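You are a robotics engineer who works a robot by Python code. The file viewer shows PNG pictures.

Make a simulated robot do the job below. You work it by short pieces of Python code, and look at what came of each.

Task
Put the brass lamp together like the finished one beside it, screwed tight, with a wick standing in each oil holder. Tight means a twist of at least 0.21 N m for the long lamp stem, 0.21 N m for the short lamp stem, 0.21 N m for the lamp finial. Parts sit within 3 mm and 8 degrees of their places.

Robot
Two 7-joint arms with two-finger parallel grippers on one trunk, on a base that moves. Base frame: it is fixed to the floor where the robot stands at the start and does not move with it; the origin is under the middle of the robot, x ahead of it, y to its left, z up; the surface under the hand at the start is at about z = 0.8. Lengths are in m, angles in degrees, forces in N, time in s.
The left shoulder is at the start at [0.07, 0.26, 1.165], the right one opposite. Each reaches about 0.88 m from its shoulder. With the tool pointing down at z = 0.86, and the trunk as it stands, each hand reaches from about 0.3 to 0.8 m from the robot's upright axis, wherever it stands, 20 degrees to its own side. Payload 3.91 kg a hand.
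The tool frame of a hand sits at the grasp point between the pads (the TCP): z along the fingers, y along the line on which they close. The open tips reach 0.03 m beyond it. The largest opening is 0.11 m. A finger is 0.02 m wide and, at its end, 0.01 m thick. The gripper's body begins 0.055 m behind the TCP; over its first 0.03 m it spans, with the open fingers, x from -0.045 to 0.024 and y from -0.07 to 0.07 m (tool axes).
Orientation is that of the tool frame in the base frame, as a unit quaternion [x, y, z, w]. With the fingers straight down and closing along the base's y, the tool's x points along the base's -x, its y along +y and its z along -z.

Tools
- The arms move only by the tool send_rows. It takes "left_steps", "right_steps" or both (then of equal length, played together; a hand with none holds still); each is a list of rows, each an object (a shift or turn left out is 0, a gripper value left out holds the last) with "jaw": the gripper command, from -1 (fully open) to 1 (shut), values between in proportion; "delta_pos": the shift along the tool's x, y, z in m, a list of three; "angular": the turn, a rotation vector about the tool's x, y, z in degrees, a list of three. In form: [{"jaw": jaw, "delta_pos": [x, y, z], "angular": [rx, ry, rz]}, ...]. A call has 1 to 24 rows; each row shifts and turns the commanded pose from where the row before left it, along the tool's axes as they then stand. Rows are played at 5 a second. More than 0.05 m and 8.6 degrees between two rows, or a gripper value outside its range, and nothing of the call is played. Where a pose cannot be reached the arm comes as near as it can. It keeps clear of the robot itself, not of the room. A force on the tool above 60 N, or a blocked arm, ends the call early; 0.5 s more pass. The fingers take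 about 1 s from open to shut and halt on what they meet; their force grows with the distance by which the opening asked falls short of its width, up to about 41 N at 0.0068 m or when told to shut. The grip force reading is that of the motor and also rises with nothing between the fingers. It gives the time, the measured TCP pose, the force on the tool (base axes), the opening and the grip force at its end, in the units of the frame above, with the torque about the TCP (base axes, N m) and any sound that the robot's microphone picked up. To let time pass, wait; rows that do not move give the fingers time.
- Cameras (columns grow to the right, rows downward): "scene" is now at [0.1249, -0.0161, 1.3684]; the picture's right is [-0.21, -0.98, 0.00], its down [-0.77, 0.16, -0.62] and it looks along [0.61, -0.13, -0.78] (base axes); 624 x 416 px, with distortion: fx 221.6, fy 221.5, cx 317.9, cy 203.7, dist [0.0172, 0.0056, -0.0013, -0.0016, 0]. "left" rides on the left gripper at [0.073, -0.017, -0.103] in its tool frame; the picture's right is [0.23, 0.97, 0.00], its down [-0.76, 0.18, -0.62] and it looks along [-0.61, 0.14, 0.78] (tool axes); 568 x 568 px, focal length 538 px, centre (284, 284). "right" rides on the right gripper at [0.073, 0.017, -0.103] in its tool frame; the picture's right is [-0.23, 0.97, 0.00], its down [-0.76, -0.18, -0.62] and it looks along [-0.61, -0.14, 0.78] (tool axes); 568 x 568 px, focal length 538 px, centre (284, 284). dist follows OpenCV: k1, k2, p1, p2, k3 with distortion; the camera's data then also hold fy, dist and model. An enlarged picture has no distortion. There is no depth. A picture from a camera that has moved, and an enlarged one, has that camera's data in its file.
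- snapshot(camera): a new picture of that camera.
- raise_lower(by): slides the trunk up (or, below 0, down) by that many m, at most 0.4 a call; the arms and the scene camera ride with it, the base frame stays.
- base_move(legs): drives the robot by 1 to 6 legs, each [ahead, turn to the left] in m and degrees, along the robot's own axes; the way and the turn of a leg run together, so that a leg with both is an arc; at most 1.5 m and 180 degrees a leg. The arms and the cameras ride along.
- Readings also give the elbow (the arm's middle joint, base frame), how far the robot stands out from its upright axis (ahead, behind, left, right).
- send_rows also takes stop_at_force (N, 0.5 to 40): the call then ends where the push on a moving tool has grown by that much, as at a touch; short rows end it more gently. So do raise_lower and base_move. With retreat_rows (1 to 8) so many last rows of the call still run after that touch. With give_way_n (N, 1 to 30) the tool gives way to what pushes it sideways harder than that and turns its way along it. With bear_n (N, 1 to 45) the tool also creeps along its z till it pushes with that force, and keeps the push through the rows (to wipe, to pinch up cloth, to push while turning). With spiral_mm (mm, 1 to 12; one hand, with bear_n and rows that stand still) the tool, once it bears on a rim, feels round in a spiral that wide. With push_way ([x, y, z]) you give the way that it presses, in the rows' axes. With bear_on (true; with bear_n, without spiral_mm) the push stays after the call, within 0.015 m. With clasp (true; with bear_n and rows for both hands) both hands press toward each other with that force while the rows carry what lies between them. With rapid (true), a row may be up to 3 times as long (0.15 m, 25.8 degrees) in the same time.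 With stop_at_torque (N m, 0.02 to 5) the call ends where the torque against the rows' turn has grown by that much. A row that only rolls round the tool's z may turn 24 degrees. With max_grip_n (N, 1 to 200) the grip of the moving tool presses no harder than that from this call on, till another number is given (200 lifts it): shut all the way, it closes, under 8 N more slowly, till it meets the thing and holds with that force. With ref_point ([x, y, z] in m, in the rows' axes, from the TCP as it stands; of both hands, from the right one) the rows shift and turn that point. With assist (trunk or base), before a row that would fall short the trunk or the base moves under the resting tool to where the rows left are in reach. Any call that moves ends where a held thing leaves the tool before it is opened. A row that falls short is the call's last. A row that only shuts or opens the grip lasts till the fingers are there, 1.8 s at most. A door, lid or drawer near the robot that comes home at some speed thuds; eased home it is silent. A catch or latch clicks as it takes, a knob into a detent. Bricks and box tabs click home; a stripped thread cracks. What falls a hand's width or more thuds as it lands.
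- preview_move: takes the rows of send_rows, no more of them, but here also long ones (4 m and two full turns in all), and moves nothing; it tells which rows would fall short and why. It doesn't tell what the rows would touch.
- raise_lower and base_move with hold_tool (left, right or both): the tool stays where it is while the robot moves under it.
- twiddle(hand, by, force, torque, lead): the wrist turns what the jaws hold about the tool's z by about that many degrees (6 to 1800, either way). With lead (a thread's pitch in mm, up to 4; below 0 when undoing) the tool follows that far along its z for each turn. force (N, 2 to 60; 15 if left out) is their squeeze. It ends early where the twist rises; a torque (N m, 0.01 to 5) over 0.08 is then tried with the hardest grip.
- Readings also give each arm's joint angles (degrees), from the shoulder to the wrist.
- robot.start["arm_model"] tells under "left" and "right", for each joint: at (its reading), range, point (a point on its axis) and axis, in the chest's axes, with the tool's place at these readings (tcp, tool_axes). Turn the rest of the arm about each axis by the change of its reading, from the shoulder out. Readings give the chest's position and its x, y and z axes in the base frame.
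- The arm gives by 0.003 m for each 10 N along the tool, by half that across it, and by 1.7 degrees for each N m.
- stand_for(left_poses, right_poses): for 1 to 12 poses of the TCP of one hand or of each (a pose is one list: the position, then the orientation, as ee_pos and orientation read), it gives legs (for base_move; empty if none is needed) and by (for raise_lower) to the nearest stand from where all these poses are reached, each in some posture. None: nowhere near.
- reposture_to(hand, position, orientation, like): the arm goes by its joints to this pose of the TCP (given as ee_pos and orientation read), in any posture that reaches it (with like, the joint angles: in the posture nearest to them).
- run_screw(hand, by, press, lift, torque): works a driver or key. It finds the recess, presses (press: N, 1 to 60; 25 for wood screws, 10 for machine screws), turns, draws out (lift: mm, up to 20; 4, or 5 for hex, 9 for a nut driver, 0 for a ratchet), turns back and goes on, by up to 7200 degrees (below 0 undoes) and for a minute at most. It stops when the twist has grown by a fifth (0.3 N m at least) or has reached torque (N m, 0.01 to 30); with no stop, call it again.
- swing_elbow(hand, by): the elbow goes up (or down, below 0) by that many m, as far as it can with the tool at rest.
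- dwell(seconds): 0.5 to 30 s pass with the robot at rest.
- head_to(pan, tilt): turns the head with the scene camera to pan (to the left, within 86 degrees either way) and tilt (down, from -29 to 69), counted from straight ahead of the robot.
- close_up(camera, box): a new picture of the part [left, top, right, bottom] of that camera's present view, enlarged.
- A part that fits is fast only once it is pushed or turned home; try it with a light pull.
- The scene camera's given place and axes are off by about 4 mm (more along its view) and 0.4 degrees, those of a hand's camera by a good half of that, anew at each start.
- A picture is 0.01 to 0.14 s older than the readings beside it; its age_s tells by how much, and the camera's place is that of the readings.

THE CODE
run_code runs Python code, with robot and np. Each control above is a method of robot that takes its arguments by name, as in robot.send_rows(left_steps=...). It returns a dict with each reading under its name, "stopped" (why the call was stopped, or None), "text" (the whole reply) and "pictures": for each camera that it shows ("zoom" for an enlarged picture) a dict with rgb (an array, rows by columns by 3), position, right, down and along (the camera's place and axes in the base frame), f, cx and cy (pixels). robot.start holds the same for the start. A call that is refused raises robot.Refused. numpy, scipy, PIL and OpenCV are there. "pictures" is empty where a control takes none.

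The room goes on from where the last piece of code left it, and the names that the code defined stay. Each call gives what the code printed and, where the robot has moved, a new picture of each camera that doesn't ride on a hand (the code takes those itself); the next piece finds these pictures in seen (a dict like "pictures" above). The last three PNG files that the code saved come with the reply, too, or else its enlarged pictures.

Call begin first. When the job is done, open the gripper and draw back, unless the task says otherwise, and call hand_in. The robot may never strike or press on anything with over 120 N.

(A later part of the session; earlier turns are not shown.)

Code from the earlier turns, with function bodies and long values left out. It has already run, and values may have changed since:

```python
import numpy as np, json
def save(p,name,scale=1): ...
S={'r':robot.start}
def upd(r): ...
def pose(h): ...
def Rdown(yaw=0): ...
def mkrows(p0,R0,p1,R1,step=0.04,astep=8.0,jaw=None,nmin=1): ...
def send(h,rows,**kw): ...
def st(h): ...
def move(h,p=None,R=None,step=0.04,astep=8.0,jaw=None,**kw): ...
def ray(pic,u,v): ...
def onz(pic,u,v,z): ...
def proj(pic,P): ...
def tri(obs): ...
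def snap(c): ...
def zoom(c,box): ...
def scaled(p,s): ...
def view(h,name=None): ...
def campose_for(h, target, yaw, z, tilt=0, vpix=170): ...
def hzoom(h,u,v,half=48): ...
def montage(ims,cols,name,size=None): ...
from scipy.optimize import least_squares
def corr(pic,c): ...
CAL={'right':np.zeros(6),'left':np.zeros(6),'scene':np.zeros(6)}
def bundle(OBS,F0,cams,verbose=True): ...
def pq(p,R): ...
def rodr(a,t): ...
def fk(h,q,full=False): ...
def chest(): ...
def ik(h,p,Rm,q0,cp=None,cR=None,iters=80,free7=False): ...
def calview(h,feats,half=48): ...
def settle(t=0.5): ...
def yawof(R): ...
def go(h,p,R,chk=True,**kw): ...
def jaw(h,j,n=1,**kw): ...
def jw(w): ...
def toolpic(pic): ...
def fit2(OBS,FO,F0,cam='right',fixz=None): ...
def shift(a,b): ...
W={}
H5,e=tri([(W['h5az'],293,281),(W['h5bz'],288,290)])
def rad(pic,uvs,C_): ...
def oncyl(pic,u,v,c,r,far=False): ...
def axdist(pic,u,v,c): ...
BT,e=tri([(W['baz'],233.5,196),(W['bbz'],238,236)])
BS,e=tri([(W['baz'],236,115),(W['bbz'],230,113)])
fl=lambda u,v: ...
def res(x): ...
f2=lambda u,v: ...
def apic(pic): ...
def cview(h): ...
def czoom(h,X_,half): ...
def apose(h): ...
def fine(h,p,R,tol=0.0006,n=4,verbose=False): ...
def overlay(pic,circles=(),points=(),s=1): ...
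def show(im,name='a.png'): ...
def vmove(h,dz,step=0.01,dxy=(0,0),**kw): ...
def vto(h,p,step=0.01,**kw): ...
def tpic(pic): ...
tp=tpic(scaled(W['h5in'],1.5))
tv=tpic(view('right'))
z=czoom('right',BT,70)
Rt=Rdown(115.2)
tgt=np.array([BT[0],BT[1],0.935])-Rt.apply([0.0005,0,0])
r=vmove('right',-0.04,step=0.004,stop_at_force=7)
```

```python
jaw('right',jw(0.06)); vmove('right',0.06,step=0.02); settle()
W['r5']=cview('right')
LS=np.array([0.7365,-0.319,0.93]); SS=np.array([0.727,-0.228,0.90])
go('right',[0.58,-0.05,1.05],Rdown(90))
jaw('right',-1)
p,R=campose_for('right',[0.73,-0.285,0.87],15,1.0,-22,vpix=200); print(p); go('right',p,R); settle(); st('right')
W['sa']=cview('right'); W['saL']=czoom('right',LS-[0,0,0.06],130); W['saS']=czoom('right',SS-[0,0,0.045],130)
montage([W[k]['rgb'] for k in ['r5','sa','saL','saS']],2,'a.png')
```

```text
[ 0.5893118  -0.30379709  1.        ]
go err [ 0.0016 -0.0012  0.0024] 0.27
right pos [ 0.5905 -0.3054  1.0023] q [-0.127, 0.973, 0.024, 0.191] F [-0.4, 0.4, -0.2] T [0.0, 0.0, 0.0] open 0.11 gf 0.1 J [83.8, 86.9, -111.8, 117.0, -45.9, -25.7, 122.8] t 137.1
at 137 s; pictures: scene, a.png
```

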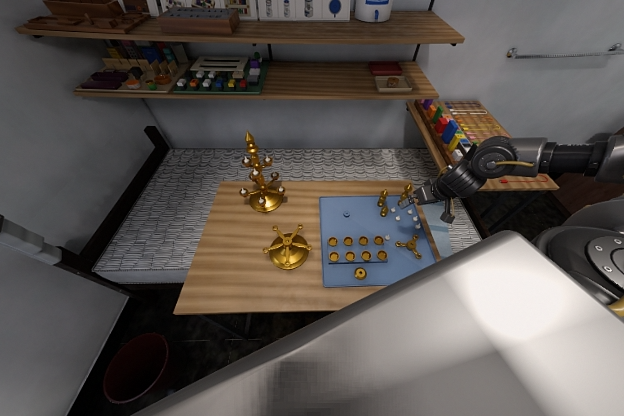

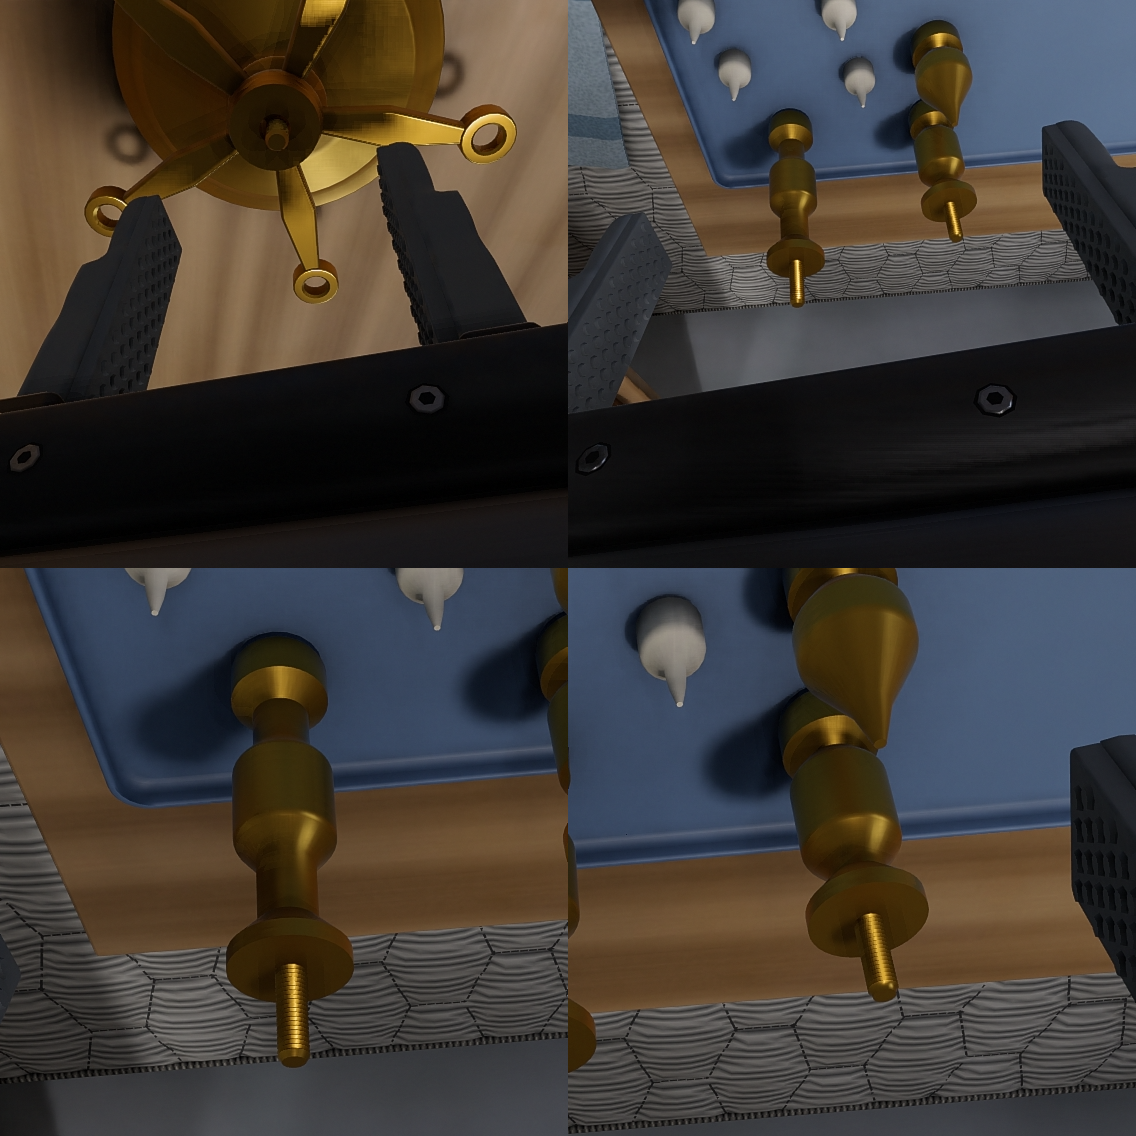

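```python
p,R=campose_for('right',[0.725,-0.30,0.90],100,1.02,0,vpix=220); print(p); go('right',p,R); settle(); st('right')
W['sb']=cview('right'); W['sbL']=czoom('right',LS-[0,0,0.02],90); W['sbS']=czoom('right',SS-[0,0,0.02],90); W['sbF']=czoom('right',[0.674,-0.233,0.85],70)
montage([W[k]['rgb'] for k in ['sb','sbF','sbL','sbS']],2,'a.png')
```

```text
[ 0.72212804 -0.36419067  1.02      ]
go err [ 0.001   0.0032 -0.0014] 0.46
right pos [ 0.7232 -0.3609  1.0185] q [0.766, -0.643, -0.003, 0.001] F [0.4, -0.9, 1.3] T [0.02, 0.0, -0.02] open 0.11 gf 0.0 J [89.3, 61.8, -116.0, 59.5, -66.6, 13.1, 17.1] t 140.4
at 140 s; pictures: scene, a.png
```

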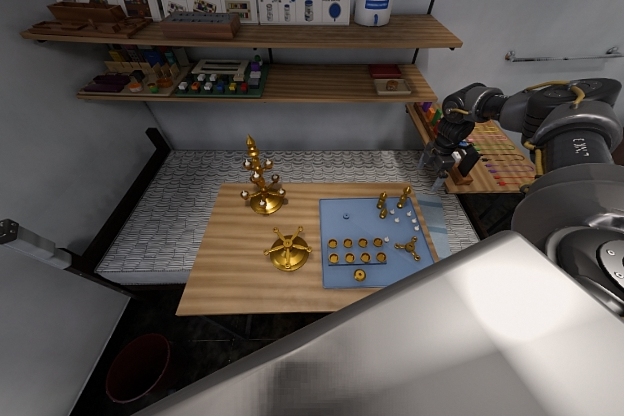

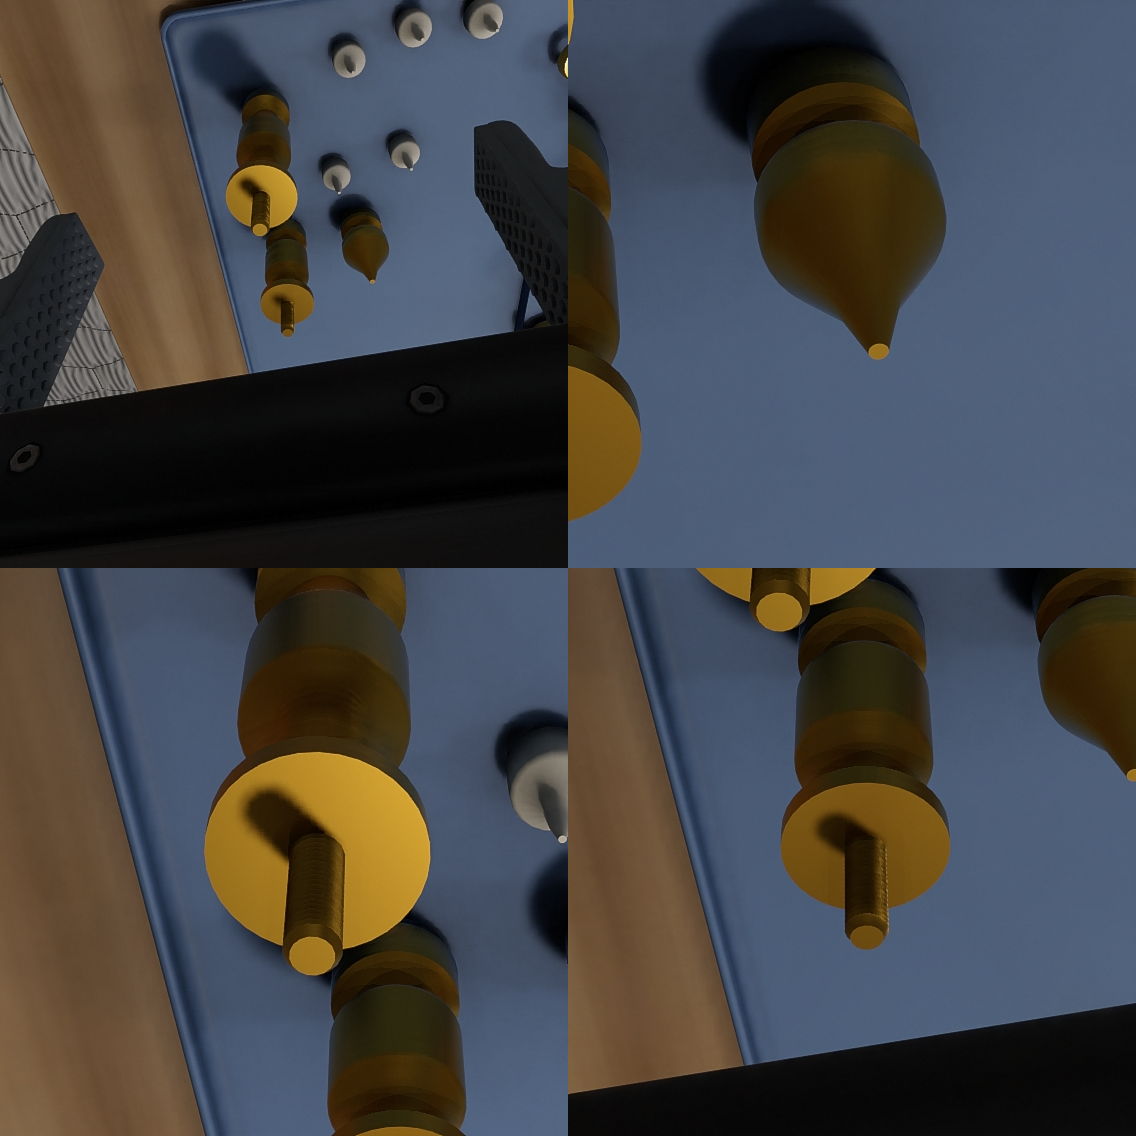

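```python
LT,e=tri([(W['saL'],294,1061-568),(W['sbL'],312.5,956-568)]); print('long top',LT,e)
LF,e=tri([(W['saL'],290,968-568),(W['sbL'],317.5,853-568)]); print('long flange',LF,e)
ST,e=tri([(W['saS'],884-568,995-568),(W['sbS'],867-568,937.5-568)]); print('short top',ST,e)
SF,e=tri([(W['saS'],868-568,918-568),(W['sbS'],865.5-568,846-568)]); print('short flange',SF,e)
FT,e=tri([(W['saS'],876-568,745-568),(W['sbF'],878.5-568,352)]); print('fin tip',FT,e)
print('flange r',rad(W['sbL'],[(205,853-568),(430,853-568)],LF))
for n,uv,r_ in [('foot bot',(278,632),0.014),('foot top',(279,666),0.014),('bulge bot',(282,742),0.0142),('bulge top',(284,814),0.0142),('flange bot',(288,918),0.0165),('flange top',(289,935),0.0165)]:
    print(n,oncyl(W['saL'],uv[0],uv[1]-568,LT,r_))
for uv in [(231,700),(328,698),(233,835),(337,833),(233,770),(333,770),(257,890),(317,890),(226,965),(354,963)]: print(uv,axdist(W['saL'],uv[0],uv[1]-568,LT))
for n,uv,r_ in [('s bulge bot',(843,748),0.0142),('s bulge top',(852,814),0.0142),('flange bot',(862,866),0.0165)]:
    print(n,oncyl(W['saS'],uv[0]-568,uv[1]-568,ST,r_))
# pitch from the stud's brightness ripple
zz=np.arange(LF[2]+0.003,LT[2]-0.003,0.00005); o=W['saL']['position']; n=(o-LT)[:2]; n/=np.linalg.norm(n)
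from scipy.ndimage import map_coordinates
for key,c_,z0,z1 in [('saL',LT,LF[2],LT[2]),('bbz',BT,BS[2],BT[2])]:
    zz=np.arange(z0+0.002,z1-0.003,0.00005); n=(W[key]['position']-c_)[:2]; n/=np.linalg.norm(n)
    uv=proj(W[key],np.c_[np.full_like(zz,c_[0]+0.004*n[0]),np.full_like(zz,c_[1]+0.004*n[1]),zz]); g=map_coordinates(W[key]['rgb'][...,0].astype(float),[uv[:,1],uv[:,0]],order=1); g-=np.polyval(np.polyfit(zz,g,3),zz)
    ps=np.arange(0.0008,0.003,0.00001); amp=[abs((g*np.exp(2j*np.pi*zz/p_)).sum()) for p_ in ps]; print('pitch',ps[np.argmax(amp)])
```

```text
long top [ 0.7316264  -0.31819113  0.93666397] [0.0002, 0.0002]
long flange [ 0.73167068 -0.31834231  0.91016283] [0.0002, 0.0002]
short top [ 0.72435558 -0.22875815  0.90472976] [0.0001, 0.0001]
short flange [ 0.72437576 -0.22857533  0.87984784] [0.0002, 0.0002]
fin tip [ 0.67277413 -0.2355064   0.8704907 ] [0.0001, 0.0001]
flange r [0.0159, 0.016]
foot bot [ 0.7176368  -0.31765167  0.80574033]
foot top [ 0.71763378 -0.31773666  0.81928009]
bulge bot [ 0.71743464 -0.31770755  0.84784818]
bulge top [ 0.71742938 -0.31790056  0.87254566]
flange bot [ 0.71513024 -0.31783544  0.90659946]
flange top [ 0.71513227 -0.31775125  0.91153026]
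(231, 700) (0.014, 0.8188)
(328, 698) (0.014, 0.8184)
(233, 835) (0.0138, 0.8682)
(337, 833) (0.014, 0.8683)
(233, 770) (0.0136, 0.8453)
(333, 770) (0.014, 0.8459)
(257, 890) (0.0078, 0.8861)
(317, 890) (0.0078, 0.8866)
(226, 965) (0.0158, 0.9095)
(354, 963) (0.0161, 0.9101)
s bulge bot [ 0.7101997  -0.22987671  0.83220406]
s bulge top [ 0.71040626 -0.23141455  0.85624267]
flange bot [ 0.70830613 -0.23258766  0.87592647]
pitch 0.0012500000000000011
pitch 0.0012700000000000012
at 140 s; pictures: none, as the robot has not moved
```

```python
def fine(h,p,R,tol=0.0005,n=5,verbose=False,g=0.7):
    p=np.array(p,float)
    for i in range(n+1):
        pa,Ra=apose(h); e=p-pa; rv=(Ra.inv()*R).as_rotvec(); an=np.degrees(np.linalg.norm(rv))
        if (np.linalg.norm(e[:2])<tol and abs(e[2])<0.0012 and an<0.4) or i==n: break
        send(h,[{'delta_pos':[float(x) for x in g*Ra.inv().apply(e)],'angular':[float(x) for x in (g if an>0.25 else 0)*np.degrees(rv)]}])
    if verbose or np.linalg.norm(e[:2])>0.001: print('fine',i,np.round(-e*1000,1),round(an,2))
    return pa,Ra
R=Rdown(100)
go('right',[LT[0],LT[1],0.99],R); jaw('right',jw(0.055)); fine('right',[LT[0],LT[1],0.985],R,tol=0.001)
vto('right',[LT[0],LT[1],0.895],step=0.015,stop_at_force=4); fine('right',[LT[0],LT[1],0.895],R,verbose=True); st('right')
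z=czoom('right',LF-[0,0,0.02],150); W['g']=z; show(overlay(z,[(LF,0.016),([LT[0],LT[1],0.806],0.014)],[LF],1.5))
```

```text
fine 5 [-1.3  1.   0.2] 0.37
fine 5 [ 0.3 -1.2  0.2] 0.15
right pos [ 0.7326 -0.3194  0.895 ] q [0.766, -0.643, -0.001, 0.001] F [0.2, 0.0, -0.5] T [-0.01, -0.03, -0.01] open 0.055 gf 0.0 J [71.9, 49.2, -114.3, 43.5, -53.8, 17.5, 19.2] t 153.1
at 153 s; pictures: scene, a.png
```

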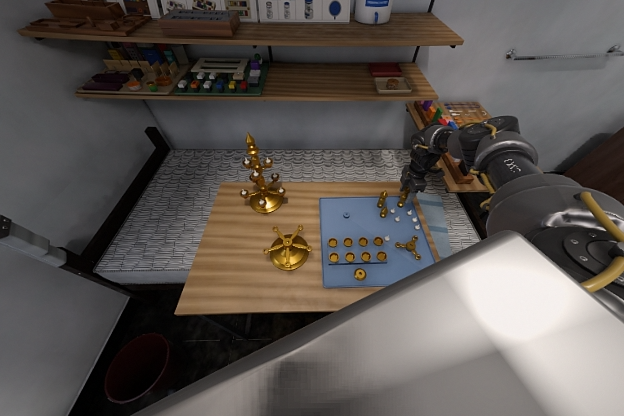

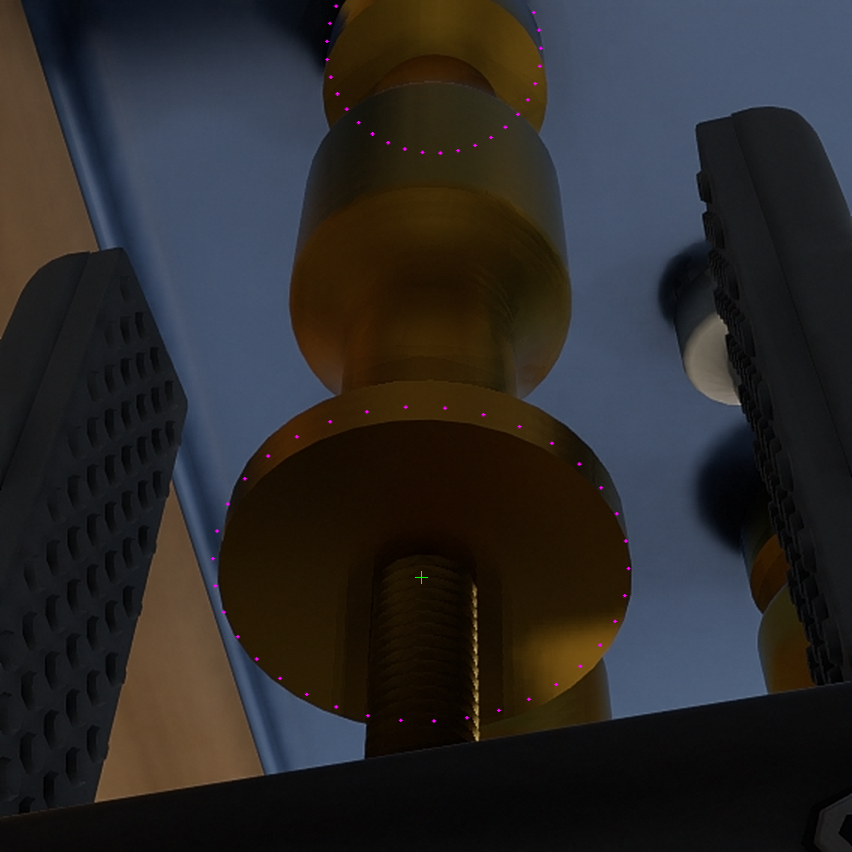

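```python
from scipy.ndimage import gaussian_filter
def body_mask(pic,uv):
    # True where the pixel is not hidden by the gripper body
    x=(uv[:,0]-pic['cx'])/pic['f']*537.7+284; y=(uv[:,1]-pic['cy'])/pic['f']*537.7+284
    s=1 if pic.get('hand')=='right' else -1
    return y<(366-0.155*(x-284)*s)
def fitcircle(pic,c0,r,free='xy',wins=(0.002,0.001,0.0005),sel=None,pol=0,up=1,zprior=None,chan=None):
    g=pic['rgb'].astype(float); g=np.log(g+12); g=np.stack([gaussian_filter(g[...,i],1.0) for i in range(3)],-1)
    if chan is not None: g=(g@np.array(chan,float))[...,None]
    H,Wd=g.shape[:2]; a=np.linspace(0,2*np.pi,121)[:-1]
    if sel is not None: a=a[sel(np.degrees(a))]
    dirs=np.stack([np.cos(a),np.sin(a),0*a],1); x=np.r_[np.array(c0,float),r]; idx=[i for i,k in enumerate('xyzr') if k in free]
    for w in wins:
        ts=np.linspace(-w,w,61); Q=x[:3]+(x[3]+ts)[None,:,None]*dirs[:,None,:]
        uv=proj(pic,Q.reshape(-1,3)).reshape(len(a),len(ts),2)
        ok=(uv.min((1,2))>2)&(uv[...,0].max(1)<Wd-2)&(uv[...,1].max(1)<H-2)
        if 'hand' in pic: ok&=body_mask(pic,uv[:,0])&body_mask(pic,uv[:,-1])
        I=np.stack([map_coordinates(g[...,i],[uv[...,1]-.5,uv[...,0]-.5],order=1) for i in range(g.shape[2])],-1)
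        D=np.gradient(I,axis=1); Gm=np.linalg.norm(D,axis=2) if pol==0 else pol*D.sum(2)
        Gm=Gm*np.exp(-0.5*(ts/w)**2); j=Gm.argmax(1); gs=Gm.max(1); ok&=(gs>0.15*np.median(gs[ok]))&(j>0)&(j<60)
        E=uv[np.arange(len(a)),j][ok]
        O=np.array(pic['position']); Dr=np.array(pic['along'])+np.outer((E[:,0]-pic['cx'])/pic['f'],pic['right'])+np.outer((E[:,1]-pic['cy'])/pic['f'],pic['down'])
        def res(y):
            xx=x.copy(); xx[idx]=y; Pq=O+Dr*((xx[2]-O[2])/Dr[:,2])[:,None]
            return (np.linalg.norm(Pq[:,:2]-xx[:2],axis=1)-xx[3])*1000
        s=least_squares(res,x[idx],loss='cauchy',f_scale=0.12 if w<0.0015 else 0.3,x_scale=1e-3); x[idx]=s.x
    inl=np.abs(s.fun)<0.2
    return x[:3],x[3],(int(inl.sum()),len(inl))
def intool(pic,Xw): return pic['aR'].inv().apply(np.array(Xw)-pic['ap'])
def traw(pic):
    return corr(toolpic(pic),CAL[pic['hand']])
z=W['g']; t=traw(z); c0=intool(z,LF); print('pred',c0)
for fr in ['xy','xyz']:
    c_,r_,n=fitcircle(t,c0+[-0.001,0,0],0.016,fr,wins=(0.0012,0.0006,0.0004)); print(fr,np.round(c_*1000,2),r_,n)
show(overlay(t,[(c_,r_)],[c_],1.5))
c2,r2,n=fitcircle(W['sbL'],LF,0.016,'xyr'); print(c2,r2,n)
```

```text
pred [-0.00107752  0.00011458 -0.01498977]
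xy [ -2.25   0.15 -14.99] 0.016 (106, 109)
xyz [ -2.16   0.18 -15.1 ] 0.016 (106, 109)
[ 0.73161705 -0.31809241  0.91016283] 0.01602105812121562 (111, 111)
at 153 s; pictures: a.png
```

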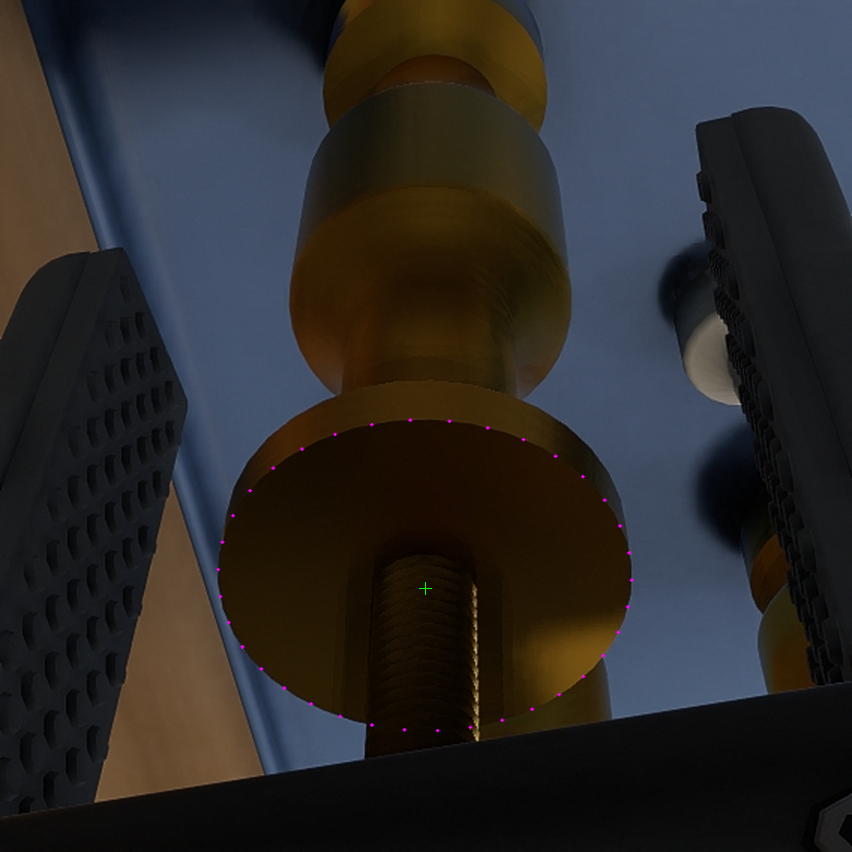

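```python
def tzoom(h,Xt,half):
    p=traw({'hand':h,'f':537.7,'cx':284.,'cy':284.}); u,v=proj(p,Xt)[0]
    return traw(hzoom(h,u,v,half))
def servo(h,c0,r,half,goal=(0,0),free='xyz',tol=0.0004,n=6,g=0.8,wins=(0.002,0.001,0.0005),**kw):
    c_=np.array(c0,float)
    for i in range(n+1):
        t=tzoom(h,c_,half); c_,r_,nn=fitcircle(t,c_,r,'xy',wins=wins,**kw)
        if 'z' in free: c_,r_,nn=fitcircle(t,c_,r,free,wins=(0.0006,0.0004),**kw)
        e=c_[:2]-goal; print('servo',np.round(c_*1000,2),nn)
        if np.linalg.norm(e)<tol or i==n: break
        if nn[0]<0.5*nn[1]: print('poor fit'); break
        send(h,[{'delta_pos':[float(g*e[0]),float(g*e[1]),0]}]); c_[:2]-=0.6*e
    return c_,t
c_,t=servo('right',c_,0.016,130,wins=(0.0013,0.0007,0.0004)); st('right'); show(overlay(t,[(c_,0.016)],[c_]))
```

```text
servo [ -2.17   0.17 -15.09] (107, 109)
servo [  0.04  -0.59 -15.51] (107, 108)
servo [  0.07  -0.32 -15.49] (108, 109)
right pos [ 0.7321 -0.317   0.8935] q [0.766, -0.642, -0.001, 0.001] F [0.0, -0.2, -0.6] T [-0.02, 0.01, 0.04] open 0.055 gf 0.1 J [71.9, 49.3, -114.1, 44.1, -53.9, 17.1, 19.4] t 154.0
at 154 s; pictures: scene, a.png
```

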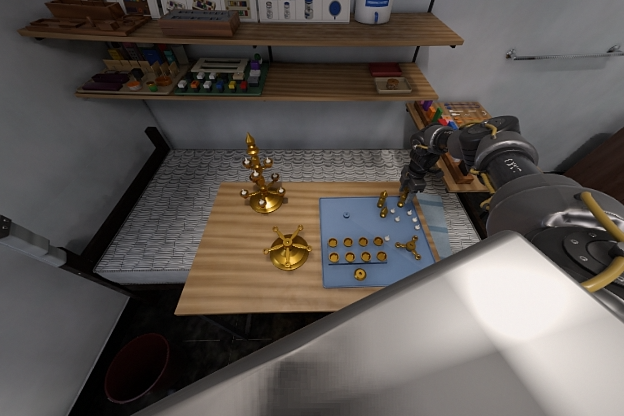

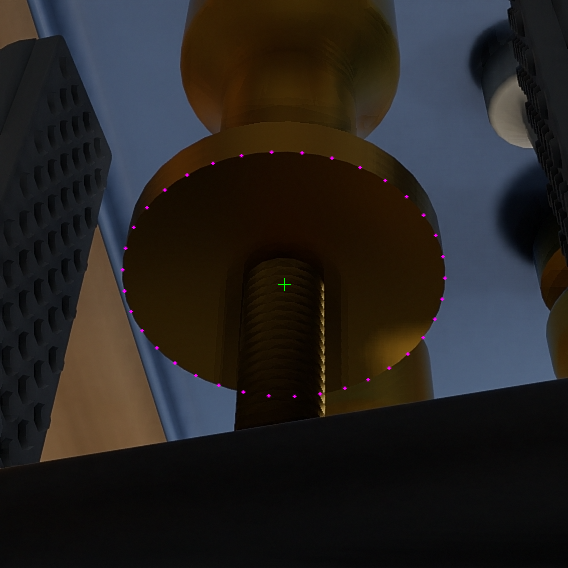

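```python
jaw('right',jw(0.037)); jaw('right',1,max_grip_n=200); settle(); st('right')
vmove('right',0.04,step=0.01); settle(); st('right')
t=tzoom('right',c_,130); cf,r_,nn=fitcircle(t,c_,0.016,'xyz',wins=(0.001,0.0005)); print(cf,nn)
t2=tzoom('right',[0,0,0.06],90); W['t2']=t2
montage([overlay(t,[(cf,0.016)],[cf]),overlay(t2,[([0,0,cf[2]+0.1045],0.014),([0,0,cf[2]+0.091],0.014)])],2,'a.png')
```

```text
right pos [ 0.7319 -0.3174  0.8953] q [0.766, -0.643, 0.0, 0.001] F [0.0, -1.3, 0.2] T [-0.11, 0.0, 0.01] open 0.031 gf 41.2 J [71.8, 49.0, -114.2, 43.6, -53.9, 17.2, 19.4] t 155.9
right pos [ 0.7323 -0.3186  0.934 ] q [0.766, -0.643, -0.001, 0.001] F [-0.3, 0.1, -3.8] T [0.0, 0.02, -0.02] open 0.031 gf 40.9 J [78.4, 53.9, -112.7, 52.4, -59.9, 13.2, 20.0] t 157.7
[-4.50947694e-04 -7.53730962e-05 -1.59001037e-02] (97, 108)
at 158 s; pictures: scene, a.png
```

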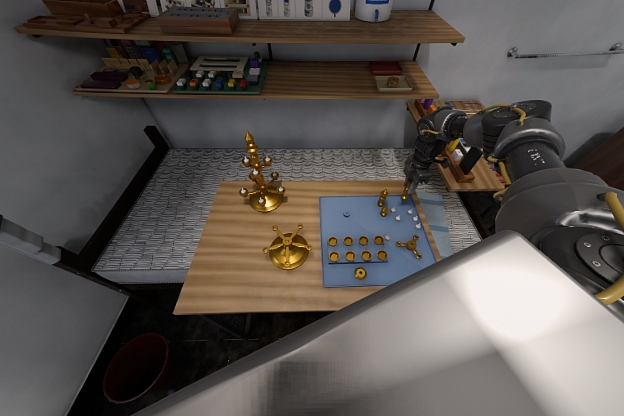

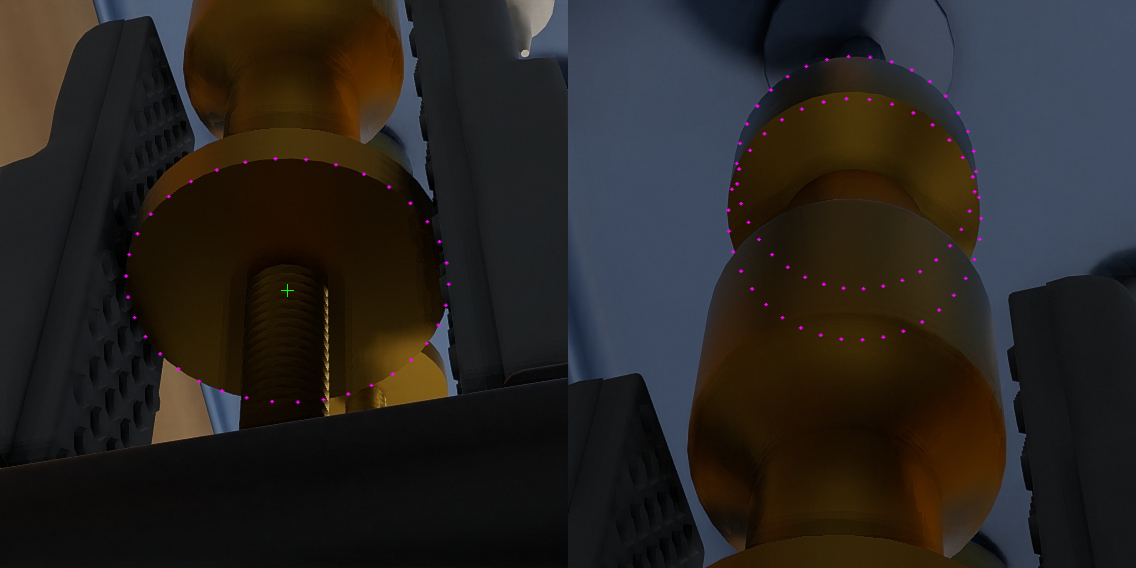

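```python
go('right',[0.72,-0.30,1.06],Rdown(100))
go('right',[0.58,-0.05,1.06],Rdown(220))
go('right',[BT[0],BT[1],1.03],Rdown(345)); fine('right',[BT[0],BT[1],1.025],Rdown(345),tol=0.001,verbose=True); st('right')
H5b=np.array([BT[0],BT[1],0.8740])
z=czoom('right',BT,70); W['st2']=z
ch,r_,nn=fitcircle(z,H5b,0.016,'xy',wins=(0.0012,0.0006,0.0004)); print(ch,nn)
show(overlay(z,[(BT,0.003),(ch,0.016)],[BT],1.5)); save(cview('right'),'b.png')
```

```text
go err [-0.0011  0.0028  0.0019] 0.23
fine 3 [ 0.1 -0.   0.7] 0.23
right pos [0.4877 0.1444 1.0257] q [0.129, 0.992, 0.001, -0.001] F [0.1, 0.4, -3.8] T [-0.02, 0.02, -0.01] open 0.031 gf 40.8 J [99.7, 7.5, -122.8, 97.7, -57.5, 5.6, -139.7] t 168.6
[0.48801127 0.14481042 0.874     ] (84, 86)
at 169 s; pictures: scene, a.png, b.png
```

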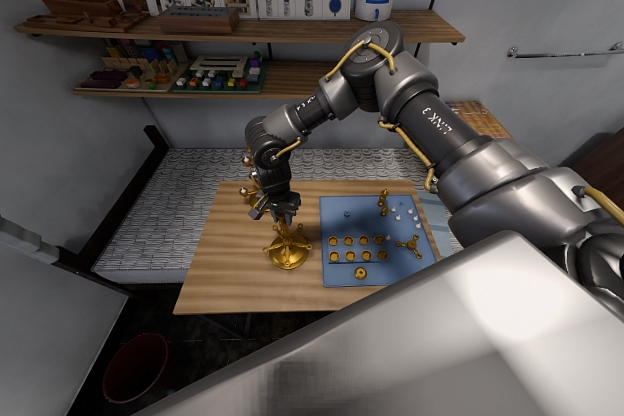

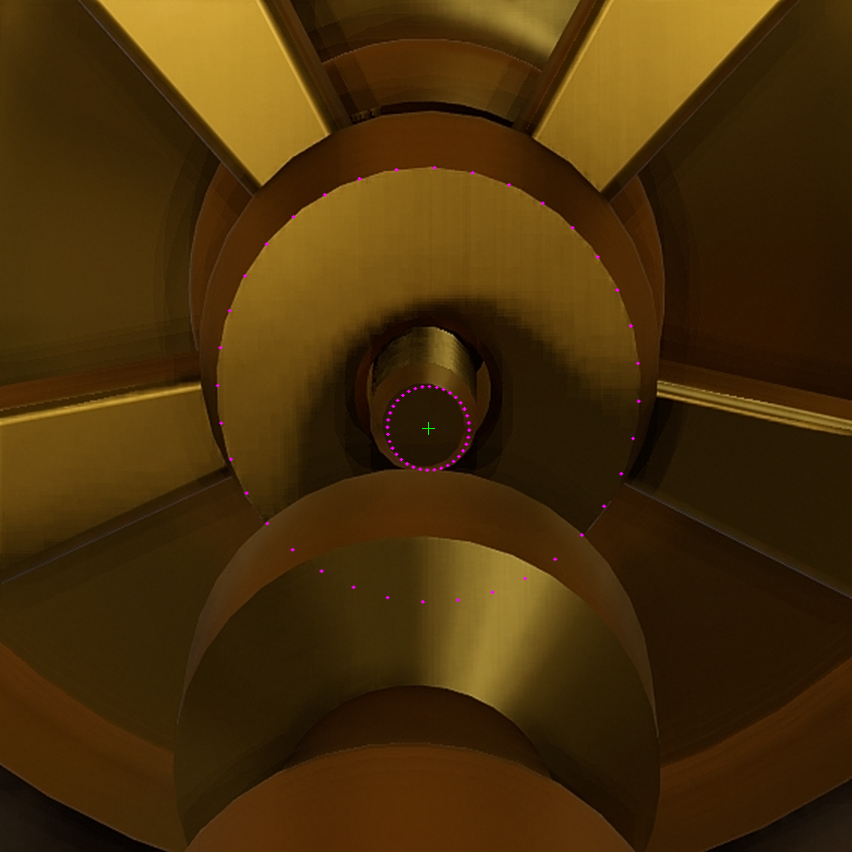

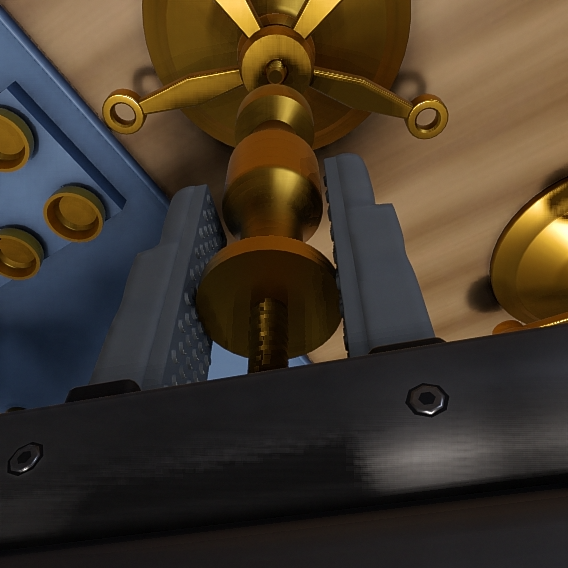

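```python
R=Rdown(345)
vto('right',[BT[0],BT[1],0.978],step=0.012); fine('right',[BT[0],BT[1],0.978],R,n=2,verbose=True)
pa,Ra=apose('right'); c0=Ra.inv().apply(ch-pa); off=Ra.inv().apply(np.r_[(ch-BT)[:2],0])[:2]; print(c0,off)
near=lambda a:(a<75)|(a>285)
c_,t=servo('right',c0,0.016,70,goal=off,free='xy',sel=near,wins=(0.0015,0.0007,0.0004),n=4)
show(overlay(t,[(c_,0.016),([0,0,cf[2]+0.1045],0.014)],[],1.5))
st('right')
```

```text
fine 2 [-0.1  0.7 -0.7] 0.43
[-0.00040575 -0.00122093  0.10325468] [-0.00060744 -0.00024024]
servo [  0.    -1.29 103.25] (50, 50)
servo [-1.0000e-02 -6.5000e-01  1.0325e+02] (49, 49)
servo [ -1.1   -0.51 103.25] (50, 50)
servo [ -1.19  -0.6  103.25] (50, 50)
servo [-7.9000e-01 -5.0000e-02  1.0325e+02] (50, 50)
right pos [0.4865 0.1452 0.978 ] q [0.128, 0.992, 0.002, 0.003] F [0.2, -0.7, -4.0] T [0.0, -0.03, 0.04] open 0.031 gf 41.1 J [94.3, 6.2, -125.2, 93.7, -55.1, 1.8, -141.8] t 172.8
at 173 s; pictures: scene, a.png
```

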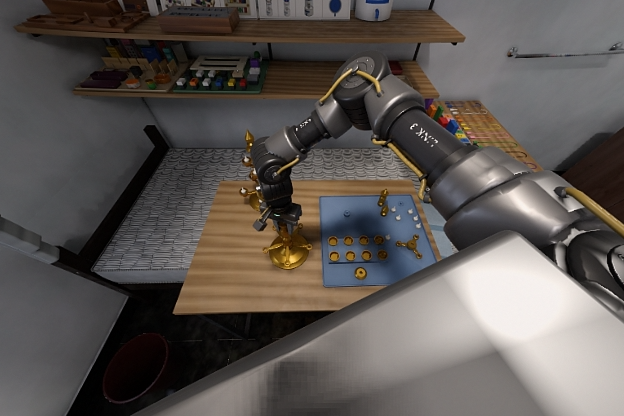

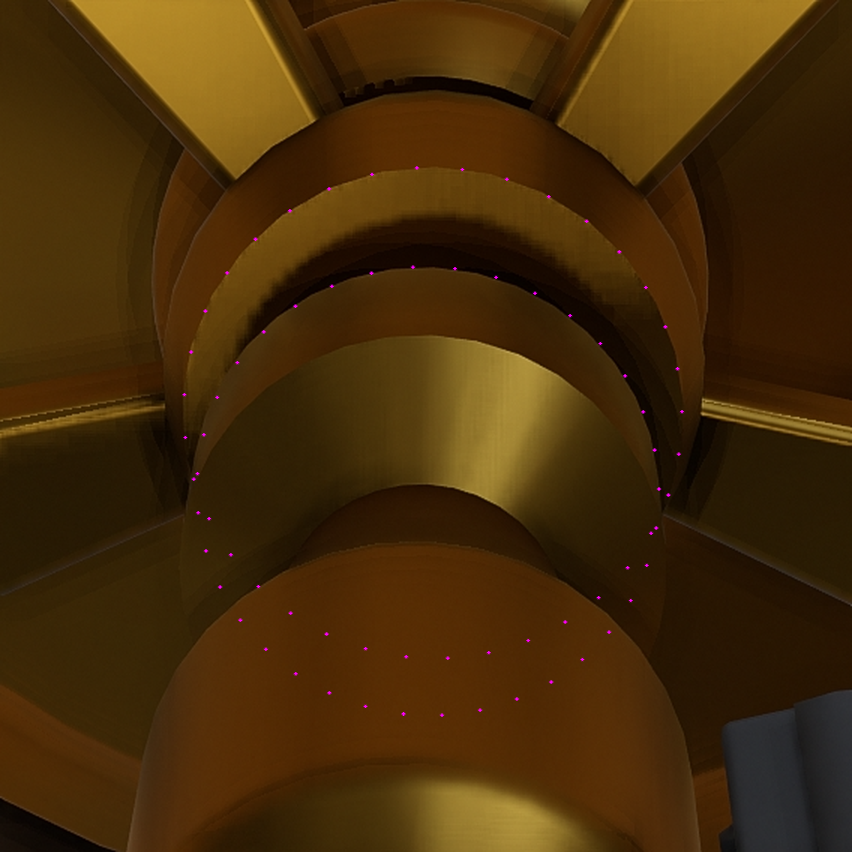

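```python
r=vmove('right',-0.016,step=0.001,stop_at_force=5); print(r['stopped']); r=settle(); st('right'); print(apose('right')[0]); print(r['text'])
```

```text
STOPPED: stopped in row 10 (right hand): the force on the tool changed by as much as was asked; the commanded pose now lies on the row's line, as far along as the tool got
stopped in row 10 (right hand): the force on the tool changed by as much as was asked; the commanded pose now lies on the row's line, as far along as the tool got
right pos [0.4874 0.145  0.9684] q [0.129, 0.992, -0.002, 0.002] F [2.9, 2.6, -4.7] T [-0.02, -0.02, -0.06] open 0.031 gf 40.5 J [93.4, 5.9, -125.6, 92.7, -54.8, 1.6, -142.3] t 175.8
[0.48666199 0.14508764 0.96901871]
clock: 175.8
left_ee_pos: [0.1915, 0.4203, 1.3192]
left_orientation: [0.949, 0.316, -0.001, 0.001]
left_contact_force: [-0.7, 0.2, -0.2]
left_mean force: [-0.19, -0.23, -0.09]
left_torque: [0.02, -0.02, 0.01]
left_opening: 0.11
left_grasp_force: 0.1
left_joint angles: [149.3, 44.4, -118.5, 136.2, -71.4, 39.2, 7.9]
left_elbow: [-0.0205, 0.5531, 1.6107]
right_ee_pos: [0.4874, 0.145, 0.9684]
right_orientation: [0.129, 0.992, -0.002, 0.002]
right_contact_force: [2.9, 2.6, -4.7]
right_mean force: [2.42, 0.73, -2.87]
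right_torque: [-0.02, -0.02, -0.06]
right_opening: 0.031
right_grasp_force: 40.5
right_joint angles: [93.4, 5.9, -125.6, 92.7, -54.8, 1.6, -142.3]
right_elbow: [0.524, -0.0446, 1.3717]
trunk travel left (down, up): [-0.876, 0.064]
robot x, y, heading: [0.004, -0.0006, 26.5]
stands out: [0.555, 0.284, 0.583, 0.344]
chest position: [0.0002, 0.0007, 1.3659]
chest axes: [[0.8944, 0.4472, -0.0009], [-0.4472, 0.8944, -0.0001], [0.0008, 0.0005, 1.0]]
head pan, tilt: [-23.9, 51.9]
at 176 s; pictures: scene
```

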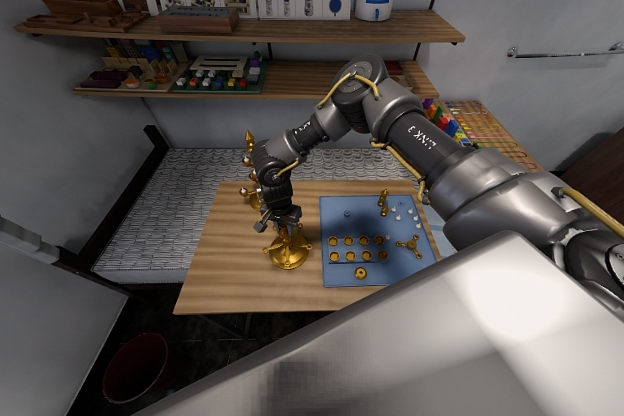

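```python
def mf(h,t=0.6):
    r=settle(t); return np.round(r[h+'_mean force'],1)
r=vmove('right',-0.005,step=0.001,stop_at_force=6); print(mf('right')); st('right'); print(apose('right')[0])
t=tzoom('right',[0,0,0.085],70); show(overlay(t,[([0,0,cf[2]+0.1045],0.014)],[],1.2))
```

```text
STOPPED: stopped in row 4 (right hand): the force on the tool changed by as much as was asked; the commanded pose now lies on the row's line, as far along as the tool got
[-0.6  0.3 -2.3]
right pos [0.4874 0.145  0.9684] q [0.129, 0.992, -0.002, 0.002] F [-1.3, 0.7, -2.3] T [-0.04, -0.01, -0.02] open 0.031 gf 40.8 J [93.3, 5.9, -125.6, 92.5, -54.8, 1.7, -142.5] t 177.7
[0.486689   0.14513587 0.96900456]
at 178 s; pictures: scene, a.png
```

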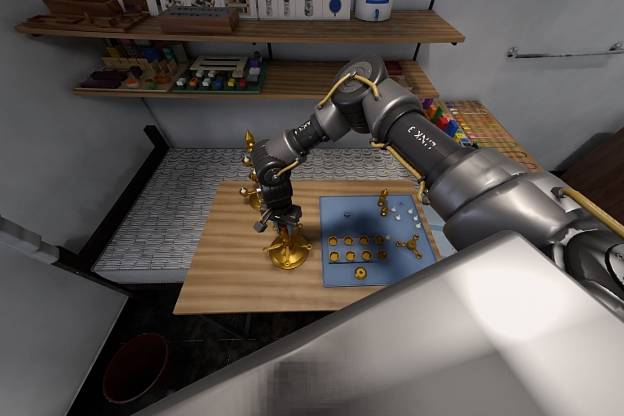

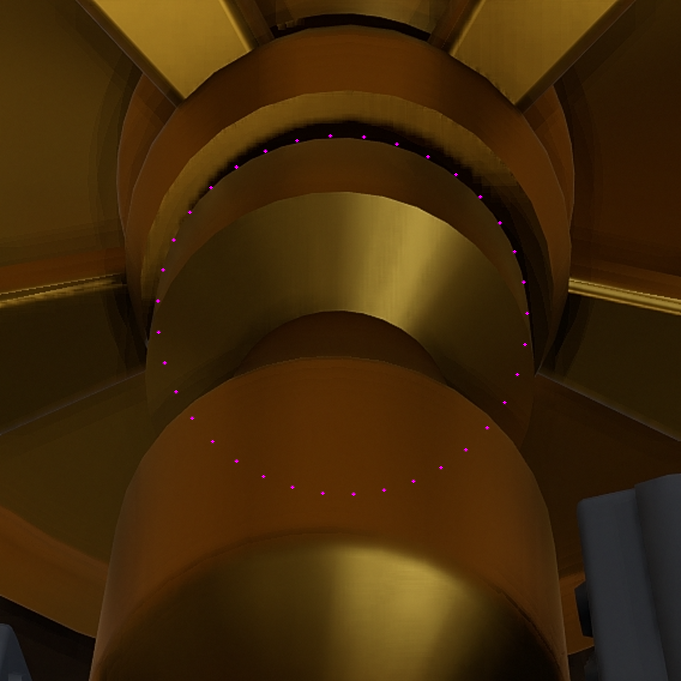

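```python
r=send('right',[{'angular':[0,0,15]}]*20,bear_n=4,stop_at_torque=0.15); print(r['text']); print(mf('right')); st('right'); print(apose('right')[0])
t=tzoom('right',[0,0,0.085],70); show(overlay(t,[([0,0,cf[2]+0.1045],0.014)],[],1.2))
```

```text
clock: 182.1
left_ee_pos: [0.1907, 0.4198, 1.3195]
left_orientation: [0.949, 0.316, 0.0, 0.001]
left_contact_force: [0.5, 0.1, 0.4]
left_torque: [0.02, -0.05, 0.05]
left_opening: 0.11
left_grasp_force: 0.2
left_joint angles: [149.3, 44.4, -118.5, 136.2, -71.4, 39.2, 7.9]
left_elbow: [-0.0205, 0.5531, 1.6107]
right_ee_pos: [0.4861, 0.1456, 0.968]
right_orientation: [-0.384, 0.923, -0.001, -0.001]
right_contact_force: [-0.4, -1.1, 1.0]
right_torque: [-0.05, 0.0, 0.03]
right_opening: 0.031
right_grasp_force: 41.4
right_joint angles: [74.0, 12.0, -90.8, 86.2, -84.8, -15.3, 145.0]
right_elbow: [0.5254, -0.086, 1.2627]
right joints allow a turn about the tool's z of: [20.0, -340.0]
trunk travel left (down, up): [-0.876, 0.064]
robot x, y, heading: [0.004, -0.0006, 26.5]
stands out: [0.579, 0.284, 0.583, 0.37]
chest position: [-0.0005, 0.0001, 1.3649]
chest axes: [[0.8945, 0.4471, -0.0001], [-0.4471, 0.8945, -0.0001], [0.0001, 0.0002, 1.0]]
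head pan, tilt: [-23.9, 51.9]
[-0.1  0.   0.5]
right pos [0.4861 0.1456 0.968 ] q [-0.384, 0.923, -0.001, -0.001] F [-0.9, -0.9, -0.2] T [-0.01, 0.0, -0.04] open 0.031 gf 41.1 J [74.6, 12.0, -91.9, 86.5, -84.0, -14.6, 145.4] t 182.7
[0.48657658 0.14542476 0.96865522]
at 183 s; pictures: scene, a.png
```

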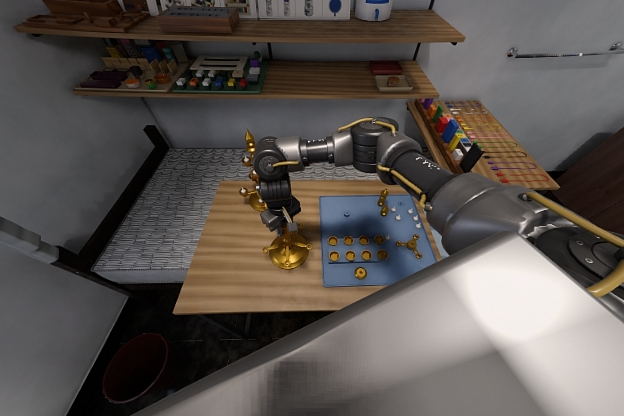

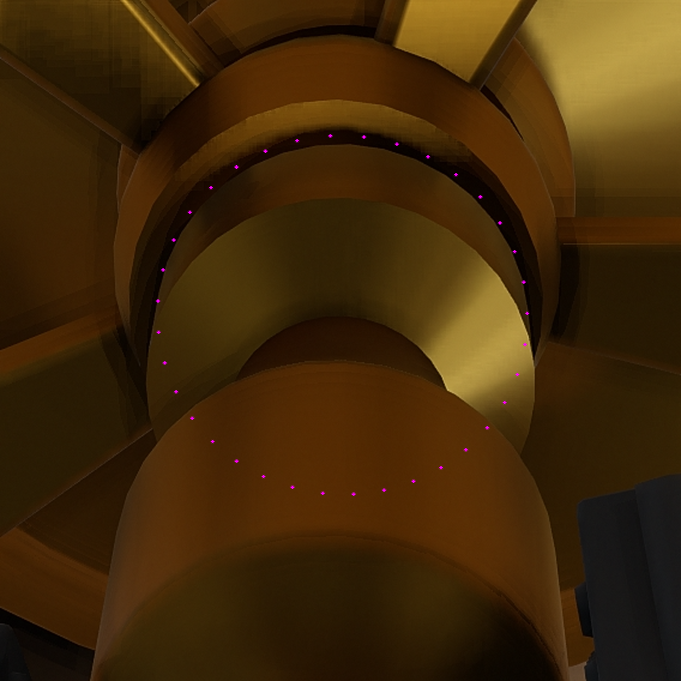

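```python
z0=apose('right')[0][2]
r=vmove('right',0.003,step=0.0005,stop_at_force=9); print(mf('right')); st('right'); print(apose('right')[0][2]-z0)
```

```text
[  0.7   2.8 -10.5]
right pos [0.486  0.1455 0.968 ] q [-0.385, 0.923, -0.001, -0.001] F [0.5, 2.8, -10.0] T [0.06, -0.02, 0.0] open 0.031 gf 41.4 J [80.2, 11.4, -102.1, 88.6, -75.7, -9.3, 148.4] t 185.0
3.36835932965851e-05
at 185 s; pictures: scene
```

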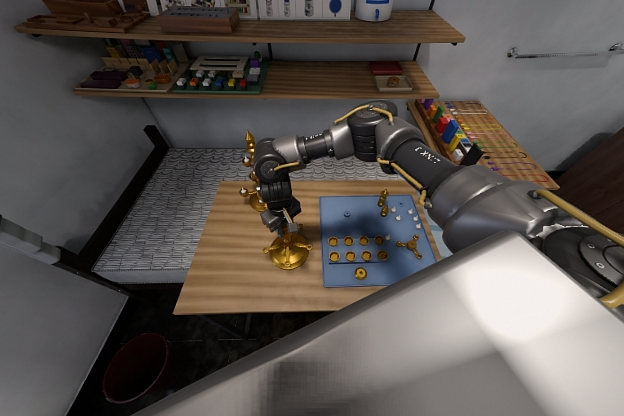

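```python
vmove('right',-0.0022,step=0.001); print(mf('right'))
jaw('right',jw(0.044)); send('right',[{'angular':[0,0,-20]}]*8); st('right')
c_,t=servo('right',cf,0.016,130,wins=(0.002,0.001,0.0005),n=3)
r=upd(robot.twiddle(hand='right',by=1080,force=20,torque=0.08,lead=1.25)); print(r['text'])
t=tzoom('right',[0,0,0.085],70); show(overlay(t,[([0,0,cf[2]+0.1045],0.014)],[],1.2)); save(cview('right'),'b.png')
```

```text
[ 1.9 -0.1 -2.1]
right pos [0.4865 0.1452 0.969 ] q [0.976, 0.217, 0.001, 0.001] F [0.4, 0.3, -0.1] T [0.0, -0.01, 0.02] open 0.0442 gf 0.1 J [94.9, 4.5, -129.1, 93.0, -51.3, 2.9, -0.8] t 189.8
servo [  0.31   0.32 -16.17] (105, 106)
servo [ -0.74   0.02 -16.07] (105, 108)
servo [  0.47  -0.51 -16.27] (109, 109)
servo [  0.49  -0.55 -16.31] (107, 109)
clock: 252.3
left_ee_pos: [0.1912, 0.419, 1.3204]
left_orientation: [0.949, 0.316, 0.0, 0.001]
left_contact_force: [-0.2, 0.8, -1.0]
left_mean force: [-0.07, -0.01, -0.04]
left_torque: [-0.02, -0.02, 0.01]
left_opening: 0.11
left_grasp_force: 0.0
left_joint angles: [149.1, 44.4, -118.5, 136.3, -71.4, 38.9, 8.1]
left_elbow: [-0.0163, 0.557, 1.609]
right_ee_pos: [0.488, 0.1439, 0.9651]
right_orientation: [-0.381, 0.925, 0.0, -0.004]
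right_contact_force: [-0.2, 0.3, -0.2]
right_mean force: [-0.18, 0.39, 0.02]
right_torque: [-0.04, -0.05, 0.02]
right_opening: 0.0485
right_grasp_force: 0.1
right_joint angles: [74.0, 12.1, -92.0, 85.8, -83.5, -14.9, 145.0]
right_elbow: [0.5219, -0.0838, 1.2614]
trunk travel left (down, up): [-0.877, 0.063]
robot x, y, heading: [0.004, -0.0006, 26.5]
stands out: [0.579, 0.284, 0.583, 0.372]
chest position: [-0.0005, 0.0005, 1.3679]
chest axes: [[0.8945, 0.4471, -0.0002], [-0.4471, 0.8945, -0.0001], [0.0002, 0.0002, 1.0]]
head pan, tilt: [-23.9, 51.9]
fingers rolled: 1060.0
strokes: 7
at 252 s; pictures: scene, a.png, b.png
```

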